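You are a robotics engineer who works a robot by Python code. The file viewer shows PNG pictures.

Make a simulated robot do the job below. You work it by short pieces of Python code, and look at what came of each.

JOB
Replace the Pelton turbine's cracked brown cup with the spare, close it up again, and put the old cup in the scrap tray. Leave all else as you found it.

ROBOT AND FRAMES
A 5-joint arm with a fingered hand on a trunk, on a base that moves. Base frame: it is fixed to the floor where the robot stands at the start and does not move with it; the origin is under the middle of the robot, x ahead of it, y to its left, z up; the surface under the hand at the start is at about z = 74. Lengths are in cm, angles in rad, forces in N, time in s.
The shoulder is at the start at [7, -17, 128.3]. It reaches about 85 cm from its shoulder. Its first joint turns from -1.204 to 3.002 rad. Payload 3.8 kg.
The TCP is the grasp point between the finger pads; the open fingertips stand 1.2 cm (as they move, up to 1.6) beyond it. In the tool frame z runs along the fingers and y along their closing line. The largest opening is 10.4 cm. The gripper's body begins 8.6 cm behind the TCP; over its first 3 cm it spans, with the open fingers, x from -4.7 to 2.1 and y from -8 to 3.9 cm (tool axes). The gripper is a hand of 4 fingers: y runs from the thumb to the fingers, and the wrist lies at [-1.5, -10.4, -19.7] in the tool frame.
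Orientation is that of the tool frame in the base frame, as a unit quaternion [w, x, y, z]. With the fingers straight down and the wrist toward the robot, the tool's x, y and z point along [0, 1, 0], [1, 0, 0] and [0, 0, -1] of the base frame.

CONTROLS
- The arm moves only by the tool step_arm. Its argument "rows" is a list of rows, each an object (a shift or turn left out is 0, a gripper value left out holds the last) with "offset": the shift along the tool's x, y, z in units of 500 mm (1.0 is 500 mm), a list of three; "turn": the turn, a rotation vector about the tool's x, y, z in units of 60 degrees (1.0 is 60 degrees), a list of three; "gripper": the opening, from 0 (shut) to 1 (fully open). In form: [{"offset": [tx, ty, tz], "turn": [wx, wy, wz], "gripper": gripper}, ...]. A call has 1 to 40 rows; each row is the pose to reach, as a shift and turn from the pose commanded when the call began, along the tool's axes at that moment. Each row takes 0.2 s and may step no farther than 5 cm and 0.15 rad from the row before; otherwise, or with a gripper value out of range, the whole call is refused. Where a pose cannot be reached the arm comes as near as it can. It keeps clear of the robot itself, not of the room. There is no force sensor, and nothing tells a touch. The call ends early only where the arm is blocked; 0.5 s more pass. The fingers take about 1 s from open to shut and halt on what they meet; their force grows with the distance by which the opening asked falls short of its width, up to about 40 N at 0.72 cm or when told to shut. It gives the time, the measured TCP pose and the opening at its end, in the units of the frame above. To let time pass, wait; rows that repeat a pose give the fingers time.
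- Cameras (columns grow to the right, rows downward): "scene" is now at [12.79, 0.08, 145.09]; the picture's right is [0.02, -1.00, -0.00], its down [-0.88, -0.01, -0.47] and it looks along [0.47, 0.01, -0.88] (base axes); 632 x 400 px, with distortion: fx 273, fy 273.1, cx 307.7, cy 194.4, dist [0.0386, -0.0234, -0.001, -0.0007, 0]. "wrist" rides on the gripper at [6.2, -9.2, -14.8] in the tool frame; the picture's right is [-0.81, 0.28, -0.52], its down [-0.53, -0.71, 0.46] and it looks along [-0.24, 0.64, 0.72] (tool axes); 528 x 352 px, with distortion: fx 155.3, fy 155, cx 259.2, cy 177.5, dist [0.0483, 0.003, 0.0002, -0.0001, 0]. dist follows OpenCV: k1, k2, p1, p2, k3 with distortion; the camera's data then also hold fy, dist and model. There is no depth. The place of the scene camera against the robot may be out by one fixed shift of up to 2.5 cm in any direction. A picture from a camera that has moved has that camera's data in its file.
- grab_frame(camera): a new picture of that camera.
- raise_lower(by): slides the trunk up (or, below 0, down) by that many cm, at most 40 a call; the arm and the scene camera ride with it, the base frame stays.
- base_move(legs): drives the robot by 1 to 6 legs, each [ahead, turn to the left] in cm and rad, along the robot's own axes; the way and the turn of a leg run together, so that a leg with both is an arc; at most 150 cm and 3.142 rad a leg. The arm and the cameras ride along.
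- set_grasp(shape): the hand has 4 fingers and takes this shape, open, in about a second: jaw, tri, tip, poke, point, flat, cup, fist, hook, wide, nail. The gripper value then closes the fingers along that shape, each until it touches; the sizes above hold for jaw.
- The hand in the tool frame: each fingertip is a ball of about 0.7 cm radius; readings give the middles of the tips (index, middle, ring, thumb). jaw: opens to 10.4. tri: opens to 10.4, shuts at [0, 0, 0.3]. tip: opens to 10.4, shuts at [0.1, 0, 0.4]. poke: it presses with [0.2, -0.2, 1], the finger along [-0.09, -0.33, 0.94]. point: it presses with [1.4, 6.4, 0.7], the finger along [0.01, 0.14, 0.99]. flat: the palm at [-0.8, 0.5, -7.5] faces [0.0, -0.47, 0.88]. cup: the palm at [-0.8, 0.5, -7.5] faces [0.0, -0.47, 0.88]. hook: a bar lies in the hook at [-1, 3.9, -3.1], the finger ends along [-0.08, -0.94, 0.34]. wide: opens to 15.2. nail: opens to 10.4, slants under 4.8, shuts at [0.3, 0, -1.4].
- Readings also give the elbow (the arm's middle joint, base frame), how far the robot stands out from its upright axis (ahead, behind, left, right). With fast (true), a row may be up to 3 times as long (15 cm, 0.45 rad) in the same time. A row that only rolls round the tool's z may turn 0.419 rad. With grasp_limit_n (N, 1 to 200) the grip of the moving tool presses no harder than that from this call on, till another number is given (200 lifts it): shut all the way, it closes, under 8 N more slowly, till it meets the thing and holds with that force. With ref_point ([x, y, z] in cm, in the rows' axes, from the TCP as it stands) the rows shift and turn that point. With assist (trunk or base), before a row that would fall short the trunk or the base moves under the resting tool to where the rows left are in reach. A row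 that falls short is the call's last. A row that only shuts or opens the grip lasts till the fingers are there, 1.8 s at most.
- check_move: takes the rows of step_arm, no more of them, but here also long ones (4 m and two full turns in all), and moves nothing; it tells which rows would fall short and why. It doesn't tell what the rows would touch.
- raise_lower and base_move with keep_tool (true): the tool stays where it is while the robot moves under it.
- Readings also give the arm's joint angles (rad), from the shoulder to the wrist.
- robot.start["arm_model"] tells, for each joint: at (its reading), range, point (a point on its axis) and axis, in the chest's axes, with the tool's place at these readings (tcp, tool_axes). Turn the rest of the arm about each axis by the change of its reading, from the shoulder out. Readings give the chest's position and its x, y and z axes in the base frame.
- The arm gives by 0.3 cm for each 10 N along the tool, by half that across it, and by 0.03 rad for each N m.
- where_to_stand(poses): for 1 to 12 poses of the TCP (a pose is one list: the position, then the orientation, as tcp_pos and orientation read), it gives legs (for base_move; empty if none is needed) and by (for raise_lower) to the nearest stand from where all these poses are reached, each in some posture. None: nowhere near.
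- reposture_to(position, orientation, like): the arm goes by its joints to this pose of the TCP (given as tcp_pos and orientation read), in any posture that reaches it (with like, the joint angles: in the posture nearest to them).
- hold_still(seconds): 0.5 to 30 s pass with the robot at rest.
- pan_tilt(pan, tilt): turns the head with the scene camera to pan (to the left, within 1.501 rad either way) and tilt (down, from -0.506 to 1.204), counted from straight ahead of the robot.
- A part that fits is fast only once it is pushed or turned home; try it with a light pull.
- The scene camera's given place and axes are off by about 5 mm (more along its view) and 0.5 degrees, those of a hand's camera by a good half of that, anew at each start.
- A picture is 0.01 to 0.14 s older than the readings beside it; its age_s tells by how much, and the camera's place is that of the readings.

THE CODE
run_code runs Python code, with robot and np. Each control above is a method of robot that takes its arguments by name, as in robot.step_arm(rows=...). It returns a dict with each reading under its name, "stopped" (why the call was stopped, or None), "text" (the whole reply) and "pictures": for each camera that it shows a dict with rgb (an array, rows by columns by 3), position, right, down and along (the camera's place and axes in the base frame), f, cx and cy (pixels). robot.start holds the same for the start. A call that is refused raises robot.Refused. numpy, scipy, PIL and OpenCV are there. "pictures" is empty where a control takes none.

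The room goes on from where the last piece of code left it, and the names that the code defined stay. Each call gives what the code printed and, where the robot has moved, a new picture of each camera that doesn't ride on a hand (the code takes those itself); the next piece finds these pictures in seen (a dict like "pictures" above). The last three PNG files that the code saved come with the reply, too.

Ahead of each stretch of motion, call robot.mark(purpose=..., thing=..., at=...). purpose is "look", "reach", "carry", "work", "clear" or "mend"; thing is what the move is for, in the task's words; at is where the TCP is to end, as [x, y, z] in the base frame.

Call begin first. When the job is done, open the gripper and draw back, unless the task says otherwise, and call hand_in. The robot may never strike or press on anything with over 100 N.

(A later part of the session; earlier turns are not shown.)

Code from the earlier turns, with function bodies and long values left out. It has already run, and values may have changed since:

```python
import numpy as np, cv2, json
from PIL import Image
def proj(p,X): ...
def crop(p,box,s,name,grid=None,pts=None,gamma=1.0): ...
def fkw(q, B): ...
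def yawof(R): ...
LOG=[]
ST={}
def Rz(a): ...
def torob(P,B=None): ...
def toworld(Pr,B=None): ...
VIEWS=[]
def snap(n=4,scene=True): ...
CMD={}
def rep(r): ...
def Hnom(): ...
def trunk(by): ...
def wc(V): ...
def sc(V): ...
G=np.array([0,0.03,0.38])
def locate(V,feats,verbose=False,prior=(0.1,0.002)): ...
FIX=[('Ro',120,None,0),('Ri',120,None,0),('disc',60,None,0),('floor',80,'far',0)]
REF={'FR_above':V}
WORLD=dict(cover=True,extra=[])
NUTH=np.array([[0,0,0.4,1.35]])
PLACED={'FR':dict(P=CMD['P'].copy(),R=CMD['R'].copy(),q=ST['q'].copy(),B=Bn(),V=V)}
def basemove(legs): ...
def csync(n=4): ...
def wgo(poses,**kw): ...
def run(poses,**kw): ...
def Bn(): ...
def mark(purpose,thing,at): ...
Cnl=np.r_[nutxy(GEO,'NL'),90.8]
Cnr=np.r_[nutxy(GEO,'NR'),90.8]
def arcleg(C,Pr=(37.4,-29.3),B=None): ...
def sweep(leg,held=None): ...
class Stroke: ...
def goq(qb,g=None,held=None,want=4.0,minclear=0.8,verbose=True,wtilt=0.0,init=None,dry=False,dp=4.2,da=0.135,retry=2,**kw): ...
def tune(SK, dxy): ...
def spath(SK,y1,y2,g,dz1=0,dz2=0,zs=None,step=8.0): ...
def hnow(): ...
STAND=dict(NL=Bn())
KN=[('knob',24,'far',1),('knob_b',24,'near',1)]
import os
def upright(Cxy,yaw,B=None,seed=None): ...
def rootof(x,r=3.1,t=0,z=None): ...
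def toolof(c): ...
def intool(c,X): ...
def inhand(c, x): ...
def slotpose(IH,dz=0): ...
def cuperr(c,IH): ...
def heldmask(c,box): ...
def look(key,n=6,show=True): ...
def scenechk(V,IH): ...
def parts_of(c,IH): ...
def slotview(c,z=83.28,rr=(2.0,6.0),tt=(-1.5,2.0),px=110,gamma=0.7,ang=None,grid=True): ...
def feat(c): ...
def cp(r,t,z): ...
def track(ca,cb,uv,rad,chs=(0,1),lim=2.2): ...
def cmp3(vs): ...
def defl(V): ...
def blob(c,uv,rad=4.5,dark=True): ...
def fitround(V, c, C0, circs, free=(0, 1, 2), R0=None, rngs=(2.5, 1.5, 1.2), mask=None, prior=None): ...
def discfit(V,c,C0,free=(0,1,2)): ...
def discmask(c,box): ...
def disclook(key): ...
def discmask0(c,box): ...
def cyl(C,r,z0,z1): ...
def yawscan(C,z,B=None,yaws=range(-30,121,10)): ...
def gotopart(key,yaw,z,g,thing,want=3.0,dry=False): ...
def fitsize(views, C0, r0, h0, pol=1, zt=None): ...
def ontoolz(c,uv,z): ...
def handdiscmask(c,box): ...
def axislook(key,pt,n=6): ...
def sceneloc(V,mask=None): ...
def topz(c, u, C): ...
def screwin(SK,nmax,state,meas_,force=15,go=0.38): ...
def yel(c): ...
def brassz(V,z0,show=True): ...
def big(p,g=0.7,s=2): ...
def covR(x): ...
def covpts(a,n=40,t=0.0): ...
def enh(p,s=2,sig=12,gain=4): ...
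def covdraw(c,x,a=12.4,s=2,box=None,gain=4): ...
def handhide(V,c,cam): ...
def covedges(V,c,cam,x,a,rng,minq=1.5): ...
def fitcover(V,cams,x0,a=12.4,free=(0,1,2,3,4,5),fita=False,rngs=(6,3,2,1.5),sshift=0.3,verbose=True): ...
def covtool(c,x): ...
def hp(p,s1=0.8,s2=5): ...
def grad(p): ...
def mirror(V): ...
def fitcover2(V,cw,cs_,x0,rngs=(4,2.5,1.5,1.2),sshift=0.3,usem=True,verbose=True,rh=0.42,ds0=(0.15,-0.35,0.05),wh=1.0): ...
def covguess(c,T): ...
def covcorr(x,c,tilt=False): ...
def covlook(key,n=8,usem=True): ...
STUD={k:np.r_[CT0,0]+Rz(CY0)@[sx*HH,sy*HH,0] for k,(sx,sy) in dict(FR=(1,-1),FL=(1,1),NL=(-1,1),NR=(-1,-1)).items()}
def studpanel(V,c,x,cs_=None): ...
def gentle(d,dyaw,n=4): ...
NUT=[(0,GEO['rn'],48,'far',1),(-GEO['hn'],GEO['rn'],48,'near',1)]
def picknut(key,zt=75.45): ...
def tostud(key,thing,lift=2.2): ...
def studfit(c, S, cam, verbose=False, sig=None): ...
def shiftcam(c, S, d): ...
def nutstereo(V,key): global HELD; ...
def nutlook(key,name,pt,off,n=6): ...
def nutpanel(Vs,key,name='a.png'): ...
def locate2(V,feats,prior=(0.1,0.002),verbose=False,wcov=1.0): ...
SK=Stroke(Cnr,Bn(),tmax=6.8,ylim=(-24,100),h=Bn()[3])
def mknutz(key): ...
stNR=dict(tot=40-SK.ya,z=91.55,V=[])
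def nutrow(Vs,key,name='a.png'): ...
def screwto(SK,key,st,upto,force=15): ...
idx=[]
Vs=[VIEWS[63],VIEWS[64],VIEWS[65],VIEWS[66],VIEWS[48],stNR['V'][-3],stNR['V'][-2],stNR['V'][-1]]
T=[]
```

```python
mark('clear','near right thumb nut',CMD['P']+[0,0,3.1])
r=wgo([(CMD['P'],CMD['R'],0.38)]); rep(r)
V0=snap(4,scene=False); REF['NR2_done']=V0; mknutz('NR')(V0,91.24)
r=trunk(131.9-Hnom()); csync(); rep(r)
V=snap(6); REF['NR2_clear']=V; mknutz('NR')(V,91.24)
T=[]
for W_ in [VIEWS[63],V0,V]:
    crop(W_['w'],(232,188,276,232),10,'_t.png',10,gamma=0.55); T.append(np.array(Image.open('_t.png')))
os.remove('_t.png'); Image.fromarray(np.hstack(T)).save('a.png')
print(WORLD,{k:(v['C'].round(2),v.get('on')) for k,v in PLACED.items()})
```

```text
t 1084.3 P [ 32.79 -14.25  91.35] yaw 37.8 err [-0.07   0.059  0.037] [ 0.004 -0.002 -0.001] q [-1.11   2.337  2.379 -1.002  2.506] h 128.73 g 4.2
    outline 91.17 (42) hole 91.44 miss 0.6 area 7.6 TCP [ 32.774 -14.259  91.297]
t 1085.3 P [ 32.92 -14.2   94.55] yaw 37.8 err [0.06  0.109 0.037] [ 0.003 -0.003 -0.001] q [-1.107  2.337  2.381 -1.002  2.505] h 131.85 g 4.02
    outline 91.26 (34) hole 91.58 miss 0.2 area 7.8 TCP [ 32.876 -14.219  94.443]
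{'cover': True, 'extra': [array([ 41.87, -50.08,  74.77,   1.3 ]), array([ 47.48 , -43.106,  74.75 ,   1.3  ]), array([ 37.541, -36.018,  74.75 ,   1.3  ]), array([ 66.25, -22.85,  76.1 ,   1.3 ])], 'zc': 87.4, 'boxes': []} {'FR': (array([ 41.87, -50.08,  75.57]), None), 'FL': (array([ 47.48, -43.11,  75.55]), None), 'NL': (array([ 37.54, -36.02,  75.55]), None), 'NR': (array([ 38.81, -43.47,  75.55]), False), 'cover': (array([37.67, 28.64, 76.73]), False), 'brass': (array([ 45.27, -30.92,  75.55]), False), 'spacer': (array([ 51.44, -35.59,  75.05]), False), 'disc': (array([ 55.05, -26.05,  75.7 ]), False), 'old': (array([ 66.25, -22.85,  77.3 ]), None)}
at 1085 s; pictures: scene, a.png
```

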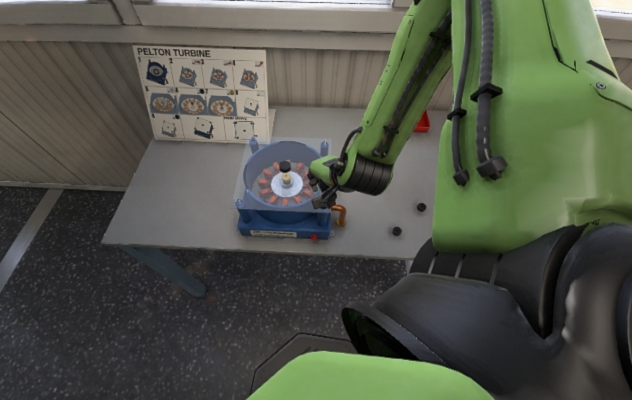

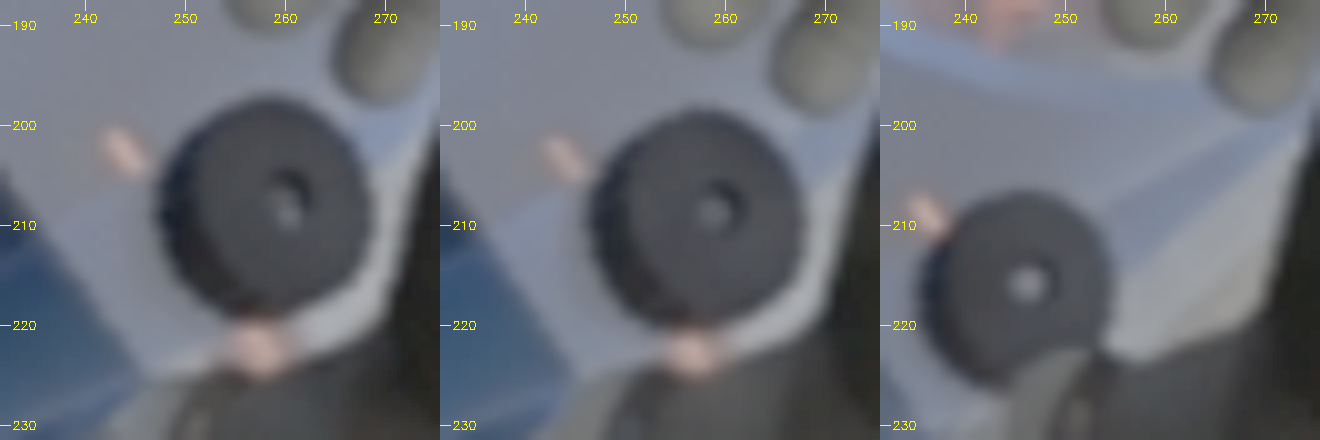

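```python
yawscan(PLACED['NL']['C'],75.45,Bn(),range(20,100,10))
r,x=gotopart('NL',50,75.45,0.38,'near left thumb nut',dry=True)
print(np.linalg.norm(REF['NR2_above']['P']-0), REF['NR2_above']['P'],REF['NR2_above']['g'])
```

```text
  yaw 20 [[-0.56, 0.64, 1.34, -0.29, 1.0, 140.47]]
  yaw 30 [[-0.78, 0.89, 1.62, -0.31, 1.15, 133.2]]
  yaw 40 [[-0.87, 1.01, 1.64, -0.19, 1.14, 131.15]]
  yaw 50 [[-0.93, 1.1, 1.63, -0.06, 1.1, 129.76]]
  yaw 60 [[-0.98, 1.19, 1.61, 0.07, 1.05, 128.55]]
  yaw 70 [[-1.02, 1.28, 1.59, 0.2, 0.98, 127.39]]
  yaw 80 [[-1.06, 1.36, 1.56, 0.32, 0.91, 126.26]]
  yaw 90 [[-1.1, 1.44, 1.53, 0.44, 0.84, 125.17]]
grasp [ 37.521 -36.041  75.45 ] [ -0.926   1.104   1.634  -0.061   1.102 129.784] hover 2.0913290519479233
0 [ 33.5 -14.3  94.9] tilt 2 yaw 38 [-1.09  2.3   2.38 -1.    2.46] clear 2.5 (2)
4 [ 41.4 -20.9  92. ] tilt 5 yaw 36 [-0.96  1.79  2.16 -0.8   1.93] clear 3.3 (0)
8 [ 43.  -28.7  85.8] tilt 6 yaw 39 [-0.97  1.52  1.92 -0.53  1.62] clear 3.2 (0)
12 [ 39.6 -35.9  79.1] tilt 3 yaw 47 [-0.95  1.21  1.68 -0.17  1.24] clear 2.3 (2)
14 [ 37.5 -36.   77.5] tilt 0 yaw 50 [-0.93  1.1   1.63 -0.06  1.1 ] clear 1.3 (2)
NOT RUN 1.2832218093877616 15
96.97888687750546 [ 38.79 -43.52  77.5 ] 4.42
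at 1085 s; pictures: none, as the robot has not moved
```

```python
r,x=gotopart('NL',50,75.45,0.38,'near left thumb nut')
V=snap(6); REF['NL2_above']=V; c=wc(V)
xn,n,e=fitround(V,c,np.r_[PLACED['NL']['C'][:2],75.68],NUT,(0,1),rngs=(4,2.5,1.5,1.2)); print(xn,n,e,intool(c,xn[:3]),toolof(c)[0])
crop(c,(226,186,286,240),12,'a.png',10,pts=proj(c,cyl(xn[:3],1.24,75.68,75.68)[::2]),gamma=0.6)
```

```text
grasp [ 37.521 -36.041  75.45 ] [ -0.926   1.104   1.634  -0.061   1.102 129.784] hover 2.0913290519479233
0 [ 33.5 -14.3  94.9] tilt 2 yaw 38 [-1.09  2.3   2.38 -1.    2.46] clear 2.5 (2)
4 [ 41.4 -20.9  92. ] tilt 5 yaw 36 [-0.96  1.79  2.16 -0.8   1.93] clear 3.3 (0)
8 [ 43.  -28.7  85.8] tilt 6 yaw 39 [-0.97  1.52  1.92 -0.53  1.62] clear 3.2 (0)
12 [ 39.6 -35.9  79.1] tilt 3 yaw 47 [-0.95  1.21  1.68 -0.17  1.24] clear 2.3 (2)
14 [ 37.5 -36.   77.5] tilt 0 yaw 50 [-0.93  1.1   1.63 -0.06  1.1 ] clear 1.3 (2)
t 1089.2 P [ 37.27 -36.05  77.53] yaw 50.4 err [-0.251 -0.009  0.014] [ 0.002 -0.001  0.007] q [-0.927  1.101  1.635 -0.058  1.096] h 131.93 g 4.02
[ 37.476 -35.989  75.68    0.      0.   ] 36 0.23 [-0.154  0.089  1.915] [ 37.301 -35.962  77.595]
at 1089 s; pictures: scene, a.png
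```

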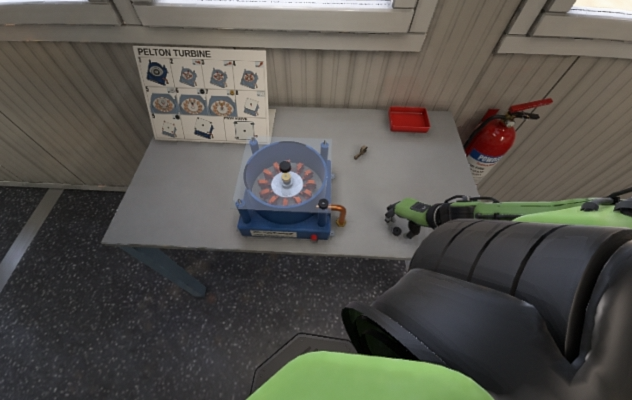

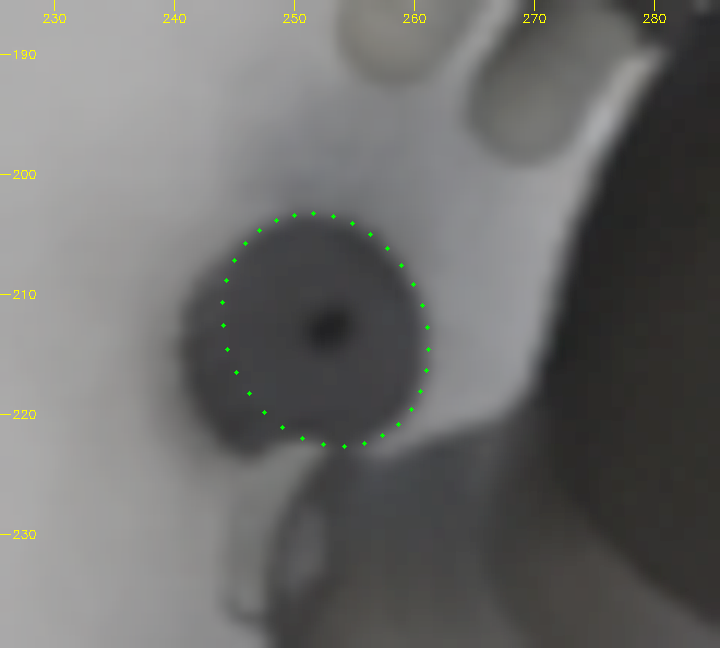

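```python
Va,Vb=picknut('NL')
T=[]
for W_ in [Va,Vb,REF['NR2_grip']]:
    crop(W_['w'],(238,188,282,228),10,'_t.png',10,gamma=0.55); T.append(np.array(Image.open('_t.png')))
os.remove('_t.png'); Image.fromarray(np.hstack(T)).save('a.png')
print('NR grip',blob(REF['NR2_grip']['w'],(260.5,206),3.2),REF['NR2_grip']['P'],toolof(wc(REF['NR2_grip']))[0])
print(STAND if 'STAND' in globals() else None); print(arcleg(Cnl,Pr=(37.35,-29.3)))
```

```text
t 1090.1 P [ 37.44 -36.1   75.45] yaw 50.4 err [-0.081 -0.059  0.   ] [ 0.002 -0.001  0.007] q [-0.927  1.103  1.635 -0.059  1.098] h 129.80 g 4.02
down: in tool [-0.12  0.06 -0.19] [ 37.243 -35.956  75.493] [ 37.44 -36.1   75.45]
t 1091.4 P [ 37.46 -36.11  75.43] yaw 50.4 err [ 0.032 -0.13   0.033] [ 0.003 -0.002  0.006] q [-0.927  1.103  1.635 -0.059  1.098] h 129.80 g 1.81
[ 0.9   1.47  0.38 -0.88  1.59  0.42 -0.04 -1.77  0.33]
grip [261.91  207.142] 11.777777777777777 [ 37.26  -35.97   75.463]
NR grip (array([260.576, 206.781]), np.float64(11.472222222222221)) [ 38.84 -43.55  75.43] [ 38.777 -43.384  75.461]
{'NL': array([-10.669, -19.075,   1.233, 131.95 ]), 'NR': array([-13.612, -24.138,   0.87 , 131.95 ]), 'C': array([ -4.866, -13.621,   0.898, 132.65 ]), 'cover': array([  1.002,  -1.637,   1.349, 132.65 ])}
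([5.6466187378932675, 0.3605989317647781], array([-10.697, -19.12 ,   1.23 , 129.85 ]))
at 1091 s; pictures: scene, a.png
```

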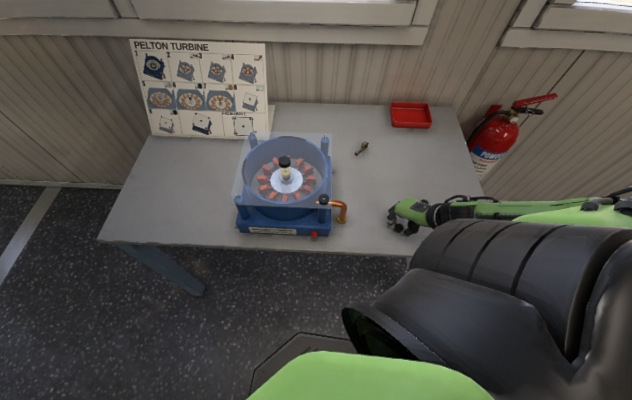

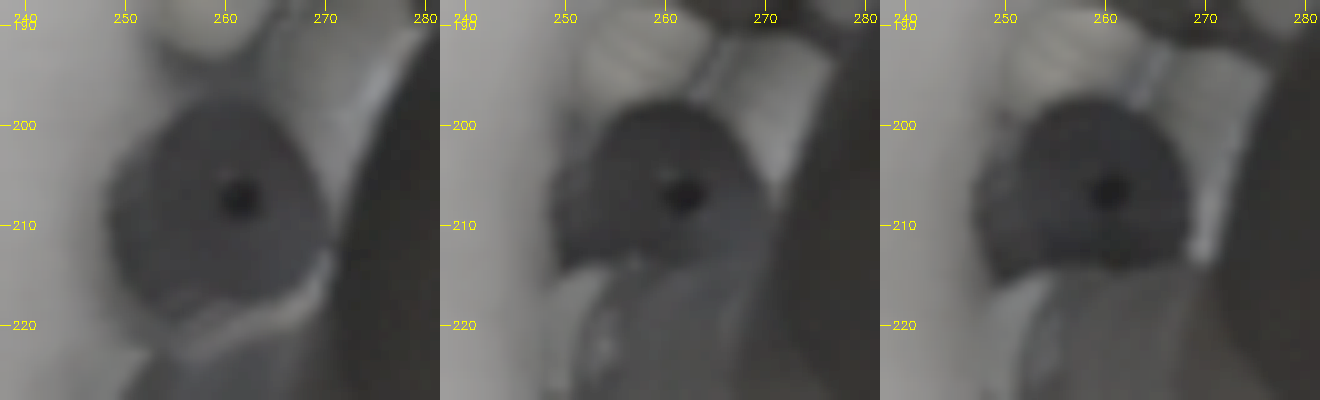

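```python
def carrynut(key,thing,hh=131.95,Pr=(37.33,-29.3)):
    mark('carry',thing,STUD[key]+[0,0,91.2])
    r=trunk(hh-Hnom()); csync(); rep(r)
    B=Bn(); q,hz=upright(toworld(np.r_[Pr,90],B)[:2],40); print(q,hz,'TCP z',hnow()-hz)
    return goq(q,held=NUTH,dp=3.5,want=3.0,wtilt=2,verbose=True)
r=carrynut('NL','near left thumb nut')
V=snap(4); REF['NL2_up']=V; c=locate2(V,FIX+KN); print(blob(c,(261.5,206.7),3.2),toolof(c)[0],ST['P'])
Pr=torob(ST['P']+ST['R']@[-0.1,0,1.1],Bn())[:2]; leg,Be=arcleg(Cnl,Pr=Pr); print(Pr,leg,Be); print(sweep(leg,NUTH))
```

```text
t 1092.2 P [ 37.27 -36.01  77.59] yaw 50.4 err [-0.158 -0.03   0.143] [ 0.003 -0.002  0.006] q [-0.927  1.101  1.634 -0.058  1.096] h 131.90 g 1.72
[-0.901  1.906  2.129 -0.136  1.345] 37.718114284710595 TCP z 94.18188571528938
0 [ 37.9 -35.7  78. ] tilt 0 yaw 51 [-0.93  1.13  1.64 -0.06  1.11] clear 2.2 (14)
4 [ 43.5 -29.7  83.9] tilt 3 yaw 58 [-0.9   1.38  1.68 -0.02  1.26] clear 3.1 (3)
8 [ 46.4 -23.7  89.1] tilt 6 yaw 64 [-0.85  1.55  1.72 -0.01  1.34] clear 5.0 (2)
12 [ 46.5 -18.4  93.4] tilt 7 yaw 72 [-0.81  1.7   1.79 -0.01  1.39] clear 3.0 (0)
16 [ 42.3 -14.7  95.4] tilt 6 yaw 80 [-0.81  1.82  1.93 -0.05  1.39] clear 3.9 (14)
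20 [ 36.6 -14.   94.8] tilt 2 yaw 87 [-0.86  1.89  2.06 -0.1   1.37] clear 2.6 (14)
24 [ 33.  -14.4  94.1] tilt 0 yaw 90 [-0.9   1.91  2.13 -0.14  1.35] clear 1.1 (14)
t 1097.7 P [ 33.03 -14.44  94.22] yaw 89.8 err [ 0.055 -0.052  0.088] [-0.002 -0.002 -0.001] q [-0.899  1.908  2.131 -0.14   1.344] h 132.00 g 1.68
(array([262.192, 206.832]), np.float64(14.260479041916168)) [ 33.163 -14.089  94.072] [ 33.03 -14.44  94.22]
[ 37.367 -29.471] [5.517474453547482, 0.36430010431311616] [-10.769 -19.228   1.234 131.85 ]
1.1469850536122634
at 1098 s; pictures: scene
```

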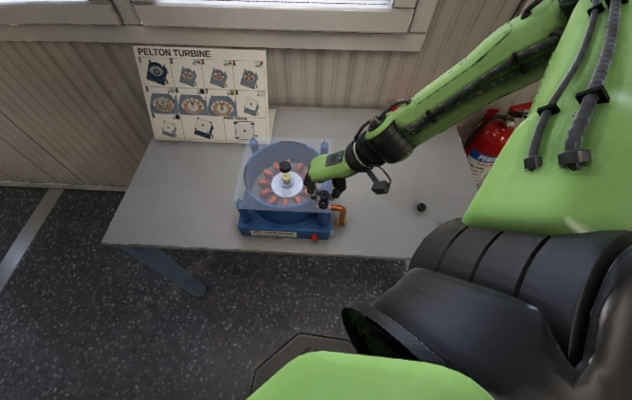

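```python
leg,Be=arcleg(Cnl,Pr=(37.37,-29.33)); print(leg,Be)
r=basemove([leg]); rep(r)
V=snap(8); REF['NL2_hover']=V
def look2(V,key,pt,u0):
    out=[]
    for nm,fn in (('A',locate),('B',locate2)):
        c=fn(V,FIX+KN); P,R=toolof(c); e=P+R@(pt+[0,0,1.5])-STUD[key]; out.append(e); print(nm,'TCP',P,'bottom-stud',e.round(3))
    print('read',V['P'],'hole',blob(c,u0,3.4)[0].round(2),'g',V['g'],V['tips'][[0,1,3]].ravel(),'tilt',np.degrees(V['R'][:2,2]).round(2)); return out
c=locate2(V,FIX+KN,verbose=True); u,w=blob(c,(262,206.8),3.4); NPT=ontoolz(c,u,-0.3); print(u,NPT)
look2(V,'NL',NPT,u); nutpanel([REF['NR2_hover'],V],'NL')
```

```text
[5.608828830494662, 0.36119214087703866] [-10.717 -19.153   1.231 131.85 ]
base [-10.75  -19.28    1.235 131.82 ] 70.7624083152493
t 1099.3 P [29.35  6.33 94.26] yaw 110.6 err None None q [-0.901  1.908  2.131 -0.14   1.344] h 131.82 g 1.7
[('Ro', 26, 0.15), ('Ri', 31, 0.2), ('disc', 27, 0.13), ('floor', 10, 0.19), ('cov', 69, 0.3)] [29.381  6.349 94.073]
[262.318 207.031] [-0.16   0.099 -0.3  ]
A TCP [29.375  6.335 94.096] bottom-stud [ 0.091  0.173 92.897]
B TCP [29.381  6.349 94.073] bottom-stud [ 0.095  0.187 92.874]
read [29.35  6.33 94.26] hole [262.32 207.03] g 1.7 [ 0.87  1.34  0.43 -0.9   1.43  0.43  0.06 -1.66  0.31] tilt [0.23 0.04]
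at 1099 s; pictures: scene, a.png
```

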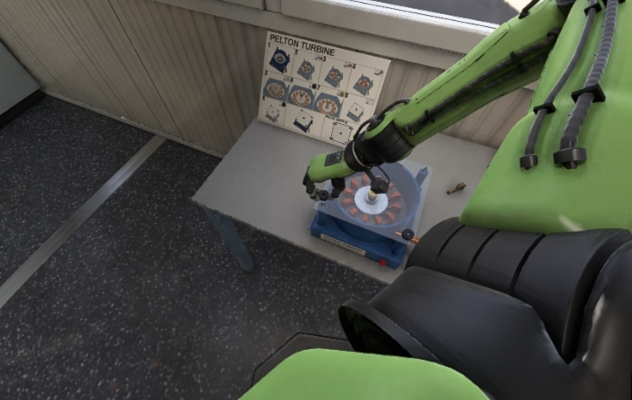

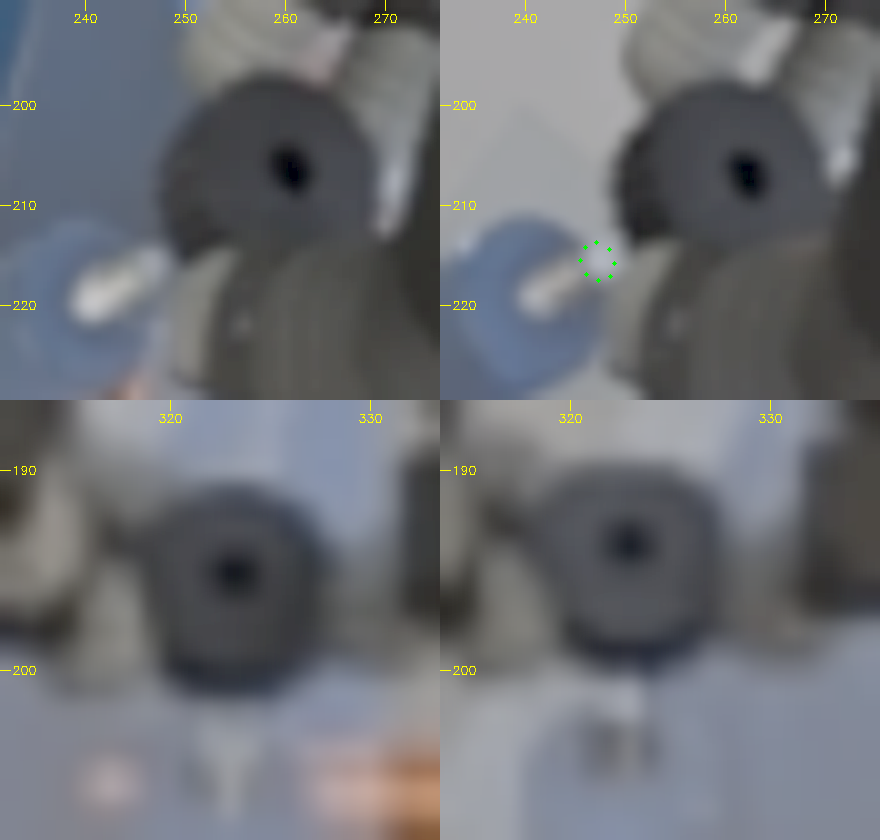

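```python
def stereoerr(V,key,u0):
    global HELD
    S=STUD[key]; c=locate2(V,FIX+KN); P,R=toolof(c); HELD=P+cyl([0.05,0.05],1.3,-0.3,0.85)@R.T
    c=shiftcam(c,S,studfit(c,S,'w',True)); k=sc(V); k['position']=k['position']+Rz(V['B'][2]-0.9)@[0.2,-0.24,0]; k=shiftcam(k,S,studfit(k,S,'s',True)); P,R=toolof(c)
    u,w=blob(c,u0,3.4); us,ws=blob(k,proj(k,P+R@ontoolz(c,u,-0.3))[0],2.4); Rb=Rz(V['B'][2])
    f=lambda z:proj(k,P+R@ontoolz(c,u,z))[0,0]-us[0]; z=-f(0)/(f(-0.3)-f(0))*-0.3
    for zz in (z,-0.38):
        pt=ontoolz(c,u,zz); e=P+R@(pt+[0,0,1.5])-S; print('  z',round(zz,2),'pt',pt.round(2),'err world',e.round(3),'robot',(e@Rb).round(3),'scene miss',(proj(k,P+R@pt)[0]-us).round(2))
    return c,k,pt
stereoerr(REF['NR2_hover'],'NR',(260.5,206.3)); stereoerr(V,'NL',(262.3,207));
for nm in ('NR2_hover','NR2_low','NR2_low2','NR2_in','NR2_in2'):
    W_=REF[nm]; k=W_['s']; us=blob(k,(323.2,195),2.4)[0]; P,R=fkw(W_['q'],W_['B']); print(nm,us.round(2),W_['P'],P.round(2),W_['q'],blob(W_['w'],(260.5,206.5),3.4)[0].round(2))
```

```text
stud shift w [ 0.52 -0.3 ] rms 6.1
  stud shift s [-0.12  0.  ] rms 6.0
  z -0.63 pt [ 0.22 -0.16 -0.63] err world [-0.13   0.028 93.336] robot [-0.062  0.117 93.336] scene miss [ 0.01 -0.08]
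  z -0.38 pt [ 0.11  0.   -0.38] err world [-0.017  0.191 93.083] robot [ 0.135  0.136 93.083] scene miss [-0.64 -0.02]
  stud shift w [-0.84  0.26] rms 7.5
  stud shift s [-1.42  0.  ] rms 3.5
  z -0.68 pt [ 0.01 -0.15 -0.68] err world [ 0.078  0.011 93.256] robot [ 0.036 -0.07  93.256] scene miss [0.01 0.38]
  z -0.38 pt [-0.12  0.05 -0.38] err world [ 0.138  0.244 92.954] robot [ 0.276 -0.05  92.954] scene miss [-0.76  0.44]
NR2_hover [323.31 195.31] [ 32.74 -14.27  94.26] [ 32.69 -14.26  94.27] [-0.899  1.911  2.14  -0.148  1.351] [260.58 206.37]
NR2_low [323.64 195.48] [ 32.82 -14.26  92.34] [ 32.88 -14.35  92.5 ] [-0.901  1.909  2.136 -0.147  1.347] [260.3 206.2]
NR2_low2 [323.66 195.43] [ 32.85 -14.28  92.46] [ 32.76 -14.4   92.56] [-0.901  1.908  2.136 -0.147  1.347] [260.31 206.21]
NR2_in [323.61 195.14] [ 32.94 -14.3   91.77] [ 32.86 -14.37  91.79] [-0.901  1.909  2.133 -0.143  1.349] [260.25 206.37]
NR2_in2 [323.52 194.25] [ 32.88 -14.24  91.14] [ 32.68 -14.32  91.04] [-0.897  1.915  2.136 -0.143  1.356] [261.16 207.03]
at 1099 s; pictures: none, as the robot has not moved
```

```python
NPT=np.array([-0.12,0.05,-0.38]); V0=V
r=trunk(-2.3); csync(); rep(r)
V=snap(8); REF['NL2_in']=V; look2(V,'NL',NPT,(262.3,207)); print(blob(V0['s'],(323,193.7),2.4)[0],blob(V['s'],(323,193.7),2.4)[0],V0['q'],V['q'])
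nutpanel([V0,V],'NL')
```

```text
t 1100.2 P [29.1   6.54 92.14] yaw 110.6 err [-0.189  0.01   0.321] [ 0.002 -0.001 -0.002] q [-0.895  1.913  2.131 -0.141  1.351] h 129.61 g 1.84
A TCP [29.312  6.544 91.958] bottom-stud [ 0.012  0.322 90.839]
B TCP [29.318  6.558 91.968] bottom-stud [ 0.018  0.336 90.848]
read [29.1   6.54 92.14] hole [263.67 207.18] g 1.84 [ 0.86  1.24  0.34 -1.    1.47  0.33 -0.08 -1.81  0.27] tilt [0.2  0.15]
[323.    193.681] [322.932 192.465] [-0.901  1.908  2.131 -0.14   1.344] [-0.895  1.913  2.131 -0.141  1.351]
at 1100 s; pictures: scene, a.png
```

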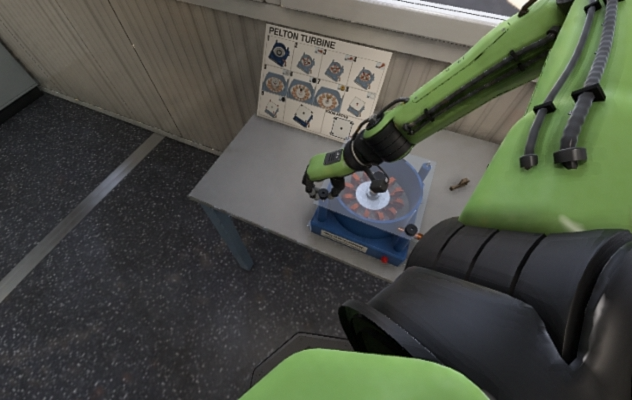

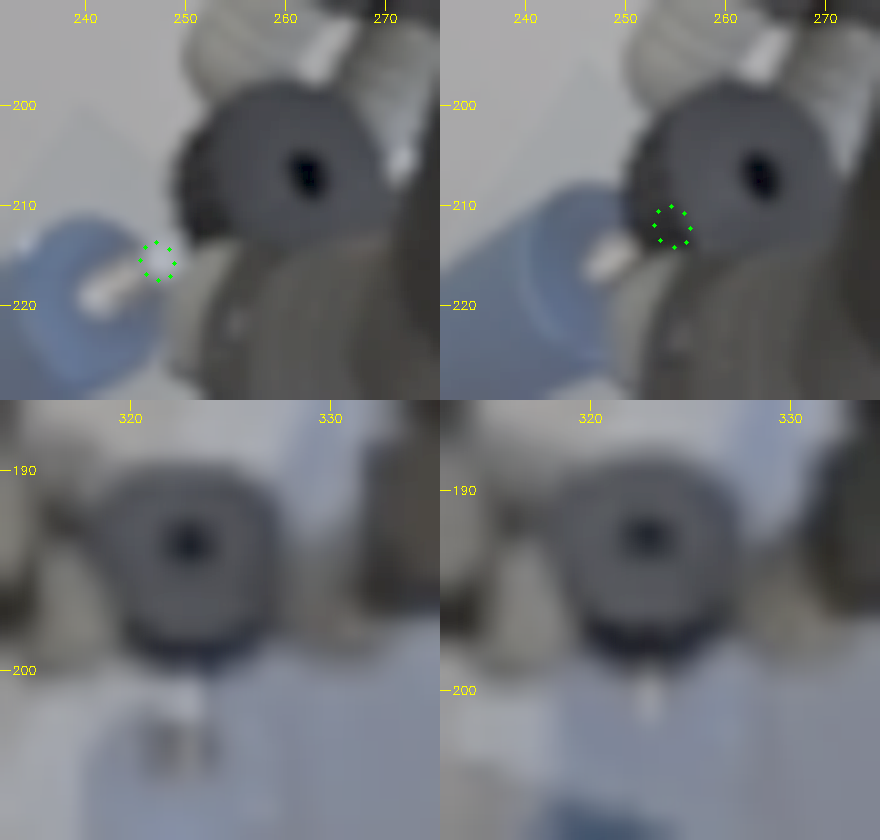

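```python
V1=V
mark('mend','near left thumb nut',STUD['NL']+[0,0,92.3])
r=trunk(0.5); csync(); rep(r)
V=snap(8); REF['NL2_low']=V; u=blob(V['w'],(262.8,207),3.4)[0]; NPT=ontoolz(wc(V),u,-0.38); print(u,NPT); look2(V,'NL',NPT,u); print(blob(V['s'],(323,193.7),2.4)[0])
nutpanel([V0,V1,V],'NL')
```

```text
t 1101.1 P [29.22  6.45 92.37] yaw 110.6 err [-0.073 -0.067  0.053] [-0.    -0.001 -0.002] q [-0.899  1.906  2.131 -0.14   1.344] h 130.00 g 1.75
[262.589 207.189] [-0.162  0.048 -0.38 ]
A TCP [29.349  6.413 92.304] bottom-stud [ 0.083  0.205 91.184]
B TCP [29.353  6.43  92.299] bottom-stud [ 0.087  0.221 91.179]
read [29.22  6.45 92.37] hole [262.59 207.19] g 1.75 [ 0.91  1.28  0.32 -1.    1.47  0.33 -0.04 -1.79  0.27] tilt [0.23 0.04]
[323.215 193.58 ]
at 1101 s; pictures: scene, a.png
```

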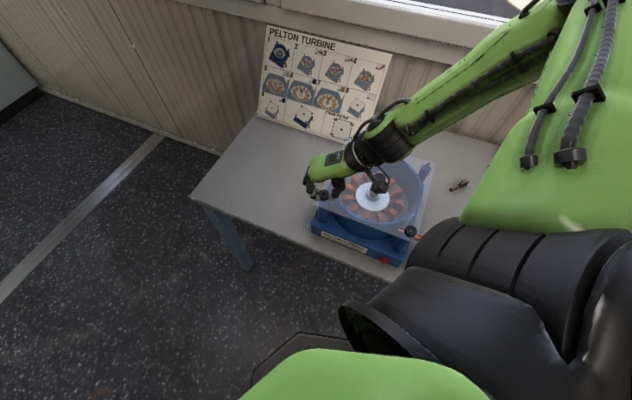

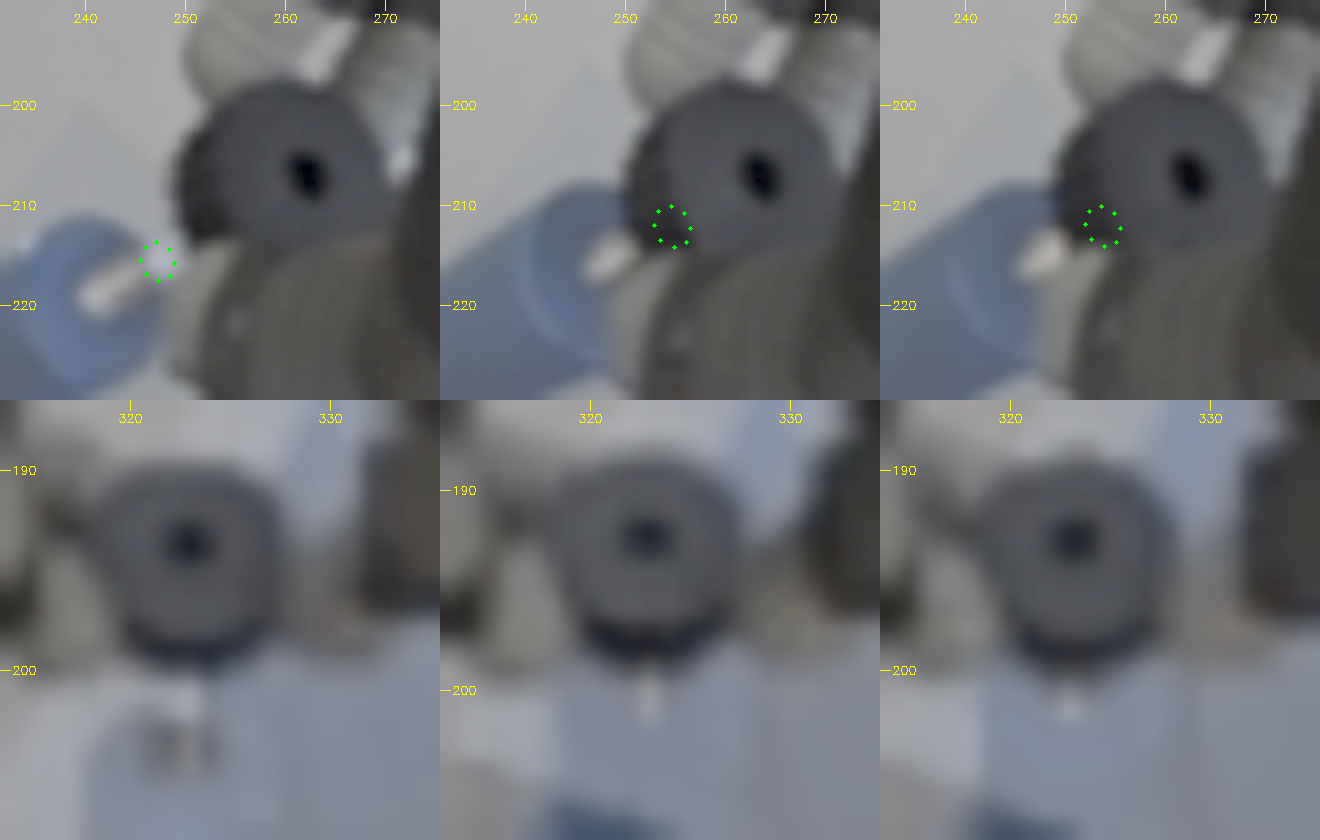

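```python
V2=V
mark('carry','near left thumb nut',STUD['NL']+[0,0,91.1])
r=gentle([-0.085,-0.2],0,n=2)
V=snap(8); REF['NL2_low2']=V; u=blob(V['w'],(262.8,207),3.4)[0]; NPT=ontoolz(wc(V),u,-0.38); print(u,NPT); EA,EB=look2(V,'NL',NPT,u); print(blob(V['s'],(323,193.7),2.4)[0])
V3=V
if np.linalg.norm((EA+EB)[:2]/2)<0.08:
    r=trunk(-0.6); csync(); rep(r)
    V=snap(8); REF['NL2_in']=V; look2(V,'NL',NPT,u); print(blob(V['s'],(323,193.7),2.4)[0])
nutpanel([V2,V3,V],'NL')
```

```text
t 1102.3 P [28.99  6.18 92.34] yaw 110.6 err [-0.179 -0.119  0.201] [ 0.    -0.001 -0.002] q [-0.902  1.899  2.135 -0.145  1.335] h 130.02 g 1.77
[262.57  207.173] [-0.159  0.049 -0.38 ]
A TCP [29.26   6.224 92.178] bottom-stud [-0.008  0.015 91.058]
B TCP [29.272  6.246 92.164] bottom-stud [ 0.004  0.036 91.045]
read [28.99  6.18 92.34] hole [262.57 207.17] g 1.77 [ 0.91  1.28  0.32 -1.    1.47  0.33 -0.04 -1.79  0.27] tilt [0.23 0.04]
[323.863 194.573]
t 1103.2 P [29.11  6.3  91.45] yaw 110.6 err [-0.059  0.001 -0.089] [ 0.    -0.001 -0.002] q [-0.902  1.899  2.133 -0.143  1.337] h 129.52 g 1.74
A TCP [29.312  6.301 91.517] bottom-stud [ 0.045  0.091 90.398]
B TCP [29.31   6.312 91.558] bottom-stud [ 0.042  0.101 90.439]
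read [29.11  6.3  91.45] hole [262.42 207.01] g 1.74 [ 0.89  1.34  0.36 -0.9   1.48  0.29 -0.04 -1.79  0.27] tilt [0.23 0.04]
[323.665 194.445]
at 1103 s; pictures: scene, a.png
```

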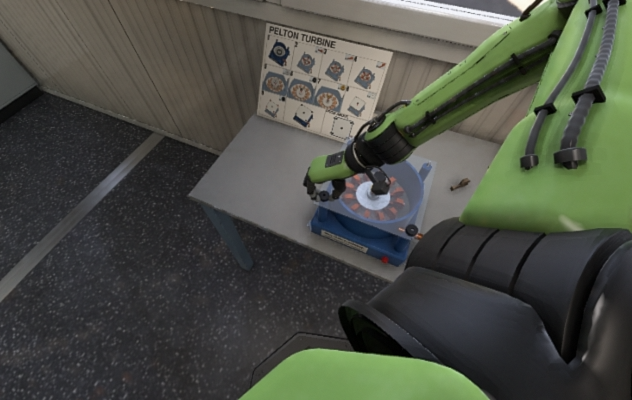

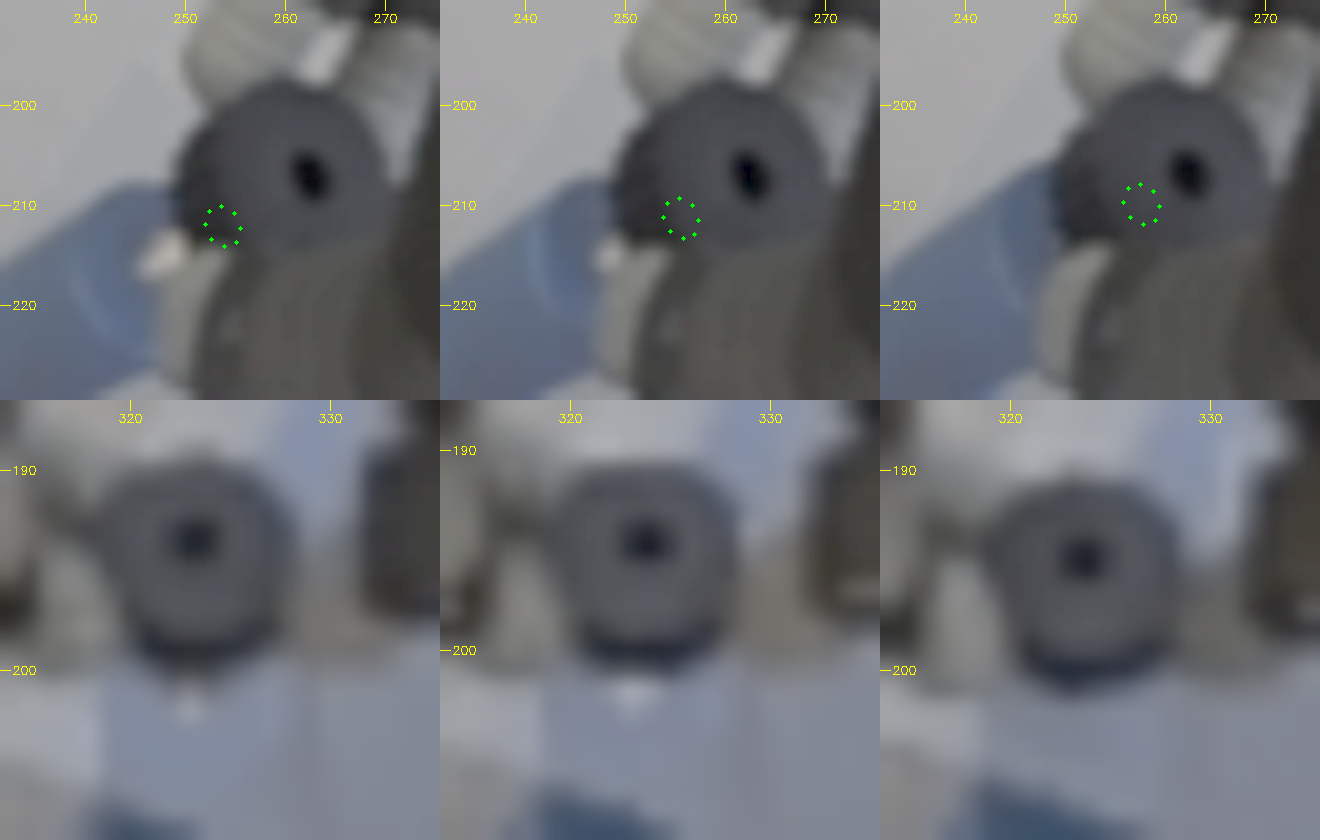

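```python
S0=Stroke(Cnl,Bn(),tmax=6.8); print('free h',S0.h,S0.ya,S0.yb,'now',Hnom())
r=trunk(-0.58); csync(); rep(r)
V=snap(6); REF['NL2_in2']=V; look2(V,'NL',NPT,u)
SK=Stroke(Cnl,Bn(),tmax=6.8,ylim=(-24,100),h=Bn()[3]); print(SK.h,SK.ya,SK.yb)
dd=np.mean([ (W_['P']+W_['R']@G-Cnl)[:2] for W_ in VIEWS[49:58]],0); print('unscrew tips offset',dd, [ (W_['P']+W_['R']@G-Cnr)[:2].round(2).tolist() for W_ in stNR['V'][:-1]])
print('read-true',[(W_['P']-toolof(W_['c'])[0]).round(2).tolist() for W_ in VIEWS[-5:]])
nutrow([V],'NL')
```

```text
free h 128.95414702341802 -12 104 now 129.5
t 1103.9 P [29.22  6.38 91.16] yaw 110.7 err [0.062 0.14  0.154] [ 0.004  0.002 -0.   ] q [-0.901  1.901  2.133 -0.141  1.339] h 128.85 g 1.61
A TCP [29.262  6.285 91.044] bottom-stud [-0.006  0.08  89.925]
B TCP [29.271  6.305 91.072] bottom-stud [ 0.002  0.1   89.953]
read [29.22  6.38 91.16] hole [263.13 207.23] g 1.61 [ 0.82  1.3   0.4  -0.84  1.51  0.39 -0.1  -1.77  0.26] tilt [0.07 0.25]
128.95 -12 100
unscrew tips offset [0.115 0.001] [[0.12, 0.13], [0.0, 0.0], [-0.03, 0.01], [-0.03, -0.03], [-0.0, -0.03], [-0.01, -0.03], [-0.02, 0.02], [-0.04, -0.01], [-0.01, -0.04], [-0.1, -0.05], [-0.09, -0.03]]
read-true [[-0.22, -0.02, 0.17], [-0.13, 0.02, 0.07], [-0.28, -0.07, 0.18], [-0.2, -0.01, -0.11], [-0.05, 0.07, 0.09]]
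at 1104 s; pictures: scene, a.png
```

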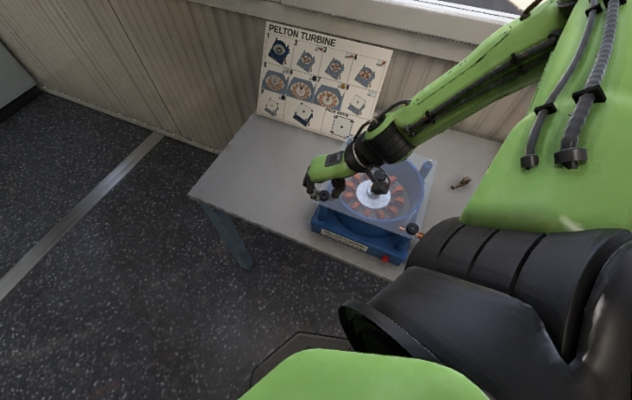

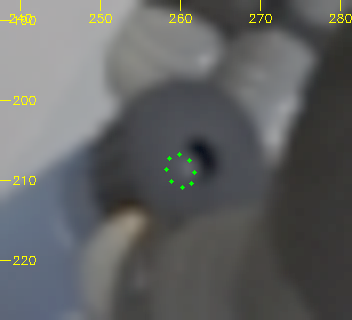

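```python
print(CMD['P'])
tune(SK,np.array([-0.10,-0.02]))
mark('work','near left thumb nut',Cnl+[0,0,0.4])
r=run(spath(SK,40,SK.ya,0.0),grasp_limit_n=15); LOG[-1]['loaded']=True; rep(r)
stNL=dict(tot=40-SK.ya,z=91.55,V=[]); V=snap(4,scene=False); stNL['V'].append(V); stNL['z']=mknutz('NL')(V,91.55); print(ST['tips'][[0,1,3]].ravel())
print(screwto(SK,'NL',stNL,350))
nutrow(stNL['V'][-8:],'NL')
```

```text
[29.176  6.274 91.001]
lo [  nan  0.38 -0.22 -0.37 -0.22 -0.22 -0.37 -0.52 -0.52 -0.37 -0.37 -0.37 -0.37 -0.37 -0.37 -0.37 -0.37] 
hi [ nan 0.52 0.37 0.52 0.52 0.37 0.37 0.22 0.22 0.37 0.37 0.37 0.52 0.52 0.37 0.52 0.52] 
off [ 0.11  0.23  0.13  0.02  0.02  0.02  0.   -0.02 -0.02 -0.01  0.    0.    0.    0.    0.    0.    0.  ]
t 1106.0 P [29.33  6.29 91.35] yaw 58.8 err [0.055 0.01  0.034] [0.004 0.006 0.001] q [-1.103  2.311  2.374 -0.986  2.482] h 128.83 g 1.71
    outline 91.48 (8) hole 91.55 miss 0.3 area 10.5 TCP [29.285  6.263 91.289]
[ 0.92  1.4   0.47 -0.74  1.61  0.42  0.02 -1.69  0.3 ]
    outline 91.49 (8) hole 91.45 miss 0.1 area 15.9 TCP [29.303  6.249 91.315]
 164 t1115 err [ 0.05 -0.02  0.04] eyaw 0.001 nut z 91.49 g 1.73 tips [ 1.01  1.43 -0.89  1.57  0.08 -1.61] h 129.03
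    outline 91.47 (8) hole 91.49 miss 0.6 area 15.6 TCP [29.255  6.337 91.373]
 276 t1124 err [0.05 0.03 0.  ] eyaw -0.001 nut z 91.47 g 1.54 tips [ 1.06  1.27 -0.92  1.46 -0.02 -1.73] h 128.86
    outline 91.37 (9) hole 91.41 miss 0.5 area 16.4 TCP [29.157  6.258 91.424]
 388 t1134 err [-0.01 -0.06  0.05] eyaw -0.004 nut z 91.37 g 1.73 tips [ 0.95  1.47 -0.87  1.6  -0.02 -1.73] h 128.84
more
at 1134 s; pictures: scene, a.png
```

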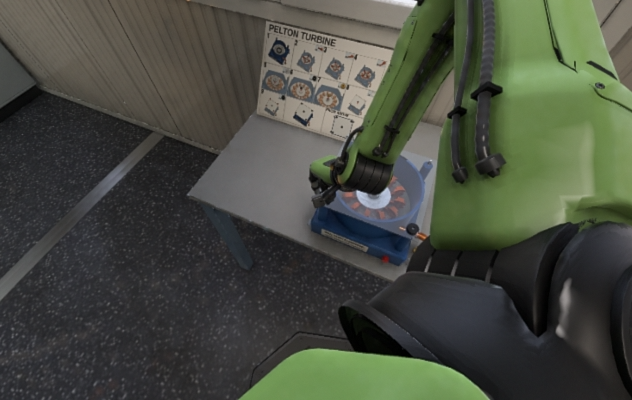

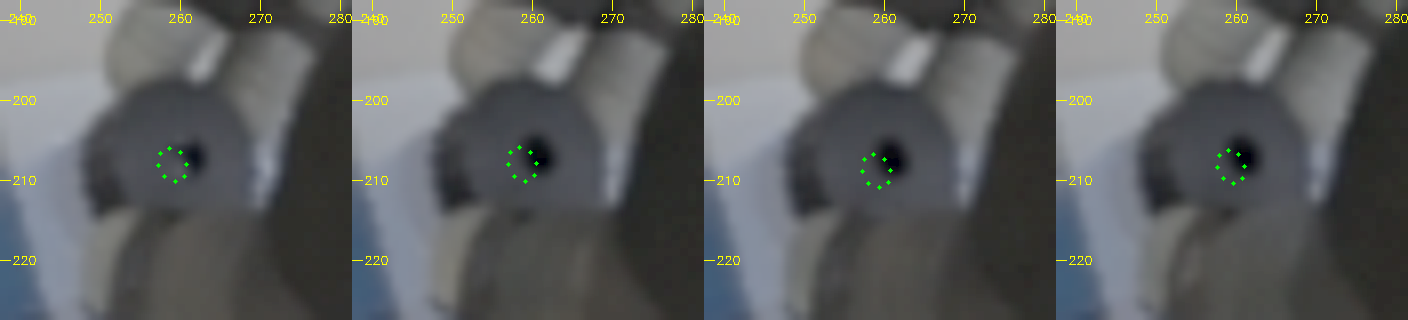

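```python
print(screwto(SK,'NL',stNL,1050))
nutrow(stNL['V'][-8:],'NL')
```

```text
outline 91.31 (9) hole 91.38 miss 0.6 area 15.3 TCP [29.219  6.312 91.422]
 500 t1143 err [-0.02  0.19  0.09] eyaw 0.003 nut z 91.31 g 1.7 tips [ 0.91  1.4  -0.72  1.63 -0.02 -1.73] h 128.89
    outline 91.32 (8) hole 91.36 miss 0.4 area 15.5 TCP [29.242  6.239 91.343]
 612 t1152 err [-0.08  0.14 -0.06] eyaw 0.003 nut z 91.32 g 1.9 tips [ 0.88  1.48 -0.97  1.49 -0.04 -1.73] h 128.83
    outline 91.27 (9) hole 91.36 miss 0.7 area 14.3 TCP [29.238  6.382 91.381]
 724 t1162 err [0.02 0.18 0.  ] eyaw 0.001 nut z 91.27 g 1.79 tips [ 0.92  1.38 -0.9   1.54  0.   -1.79] h 128.85
    outline 91.21 (9) hole 91.30 miss 0.4 area 14.7 TCP [29.254  6.307 91.37 ]
 836 t1172 err [ 0.05  0.13 -0.02] eyaw 0.003 nut z 91.21 g 1.83 tips [ 0.92  1.38 -0.92  1.51  0.   -1.79] h 128.79
    outline 91.23 (8) hole 91.22 miss 0.0 area 14.1 TCP [29.299  6.243 91.314]
 948 t1181 err [0.11 0.04 0.15] eyaw 0.001 nut z 91.23 g 1.46 tips [ 0.88  1.37 -0.92  1.51  0.07 -1.62] h 128.9
    outline 91.17 (10) hole 91.39 miss 0.4 area 7.7 TCP [29.272  6.206 91.3  ]
1060 t1190 err [0.09 0.01 0.13] eyaw -0.001 nut z 91.17 g 1.82 tips [ 0.9   1.38 -0.77  1.62  0.07 -1.62] h 128.92
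more
at 1190 s; pictures: scene, a.png
```

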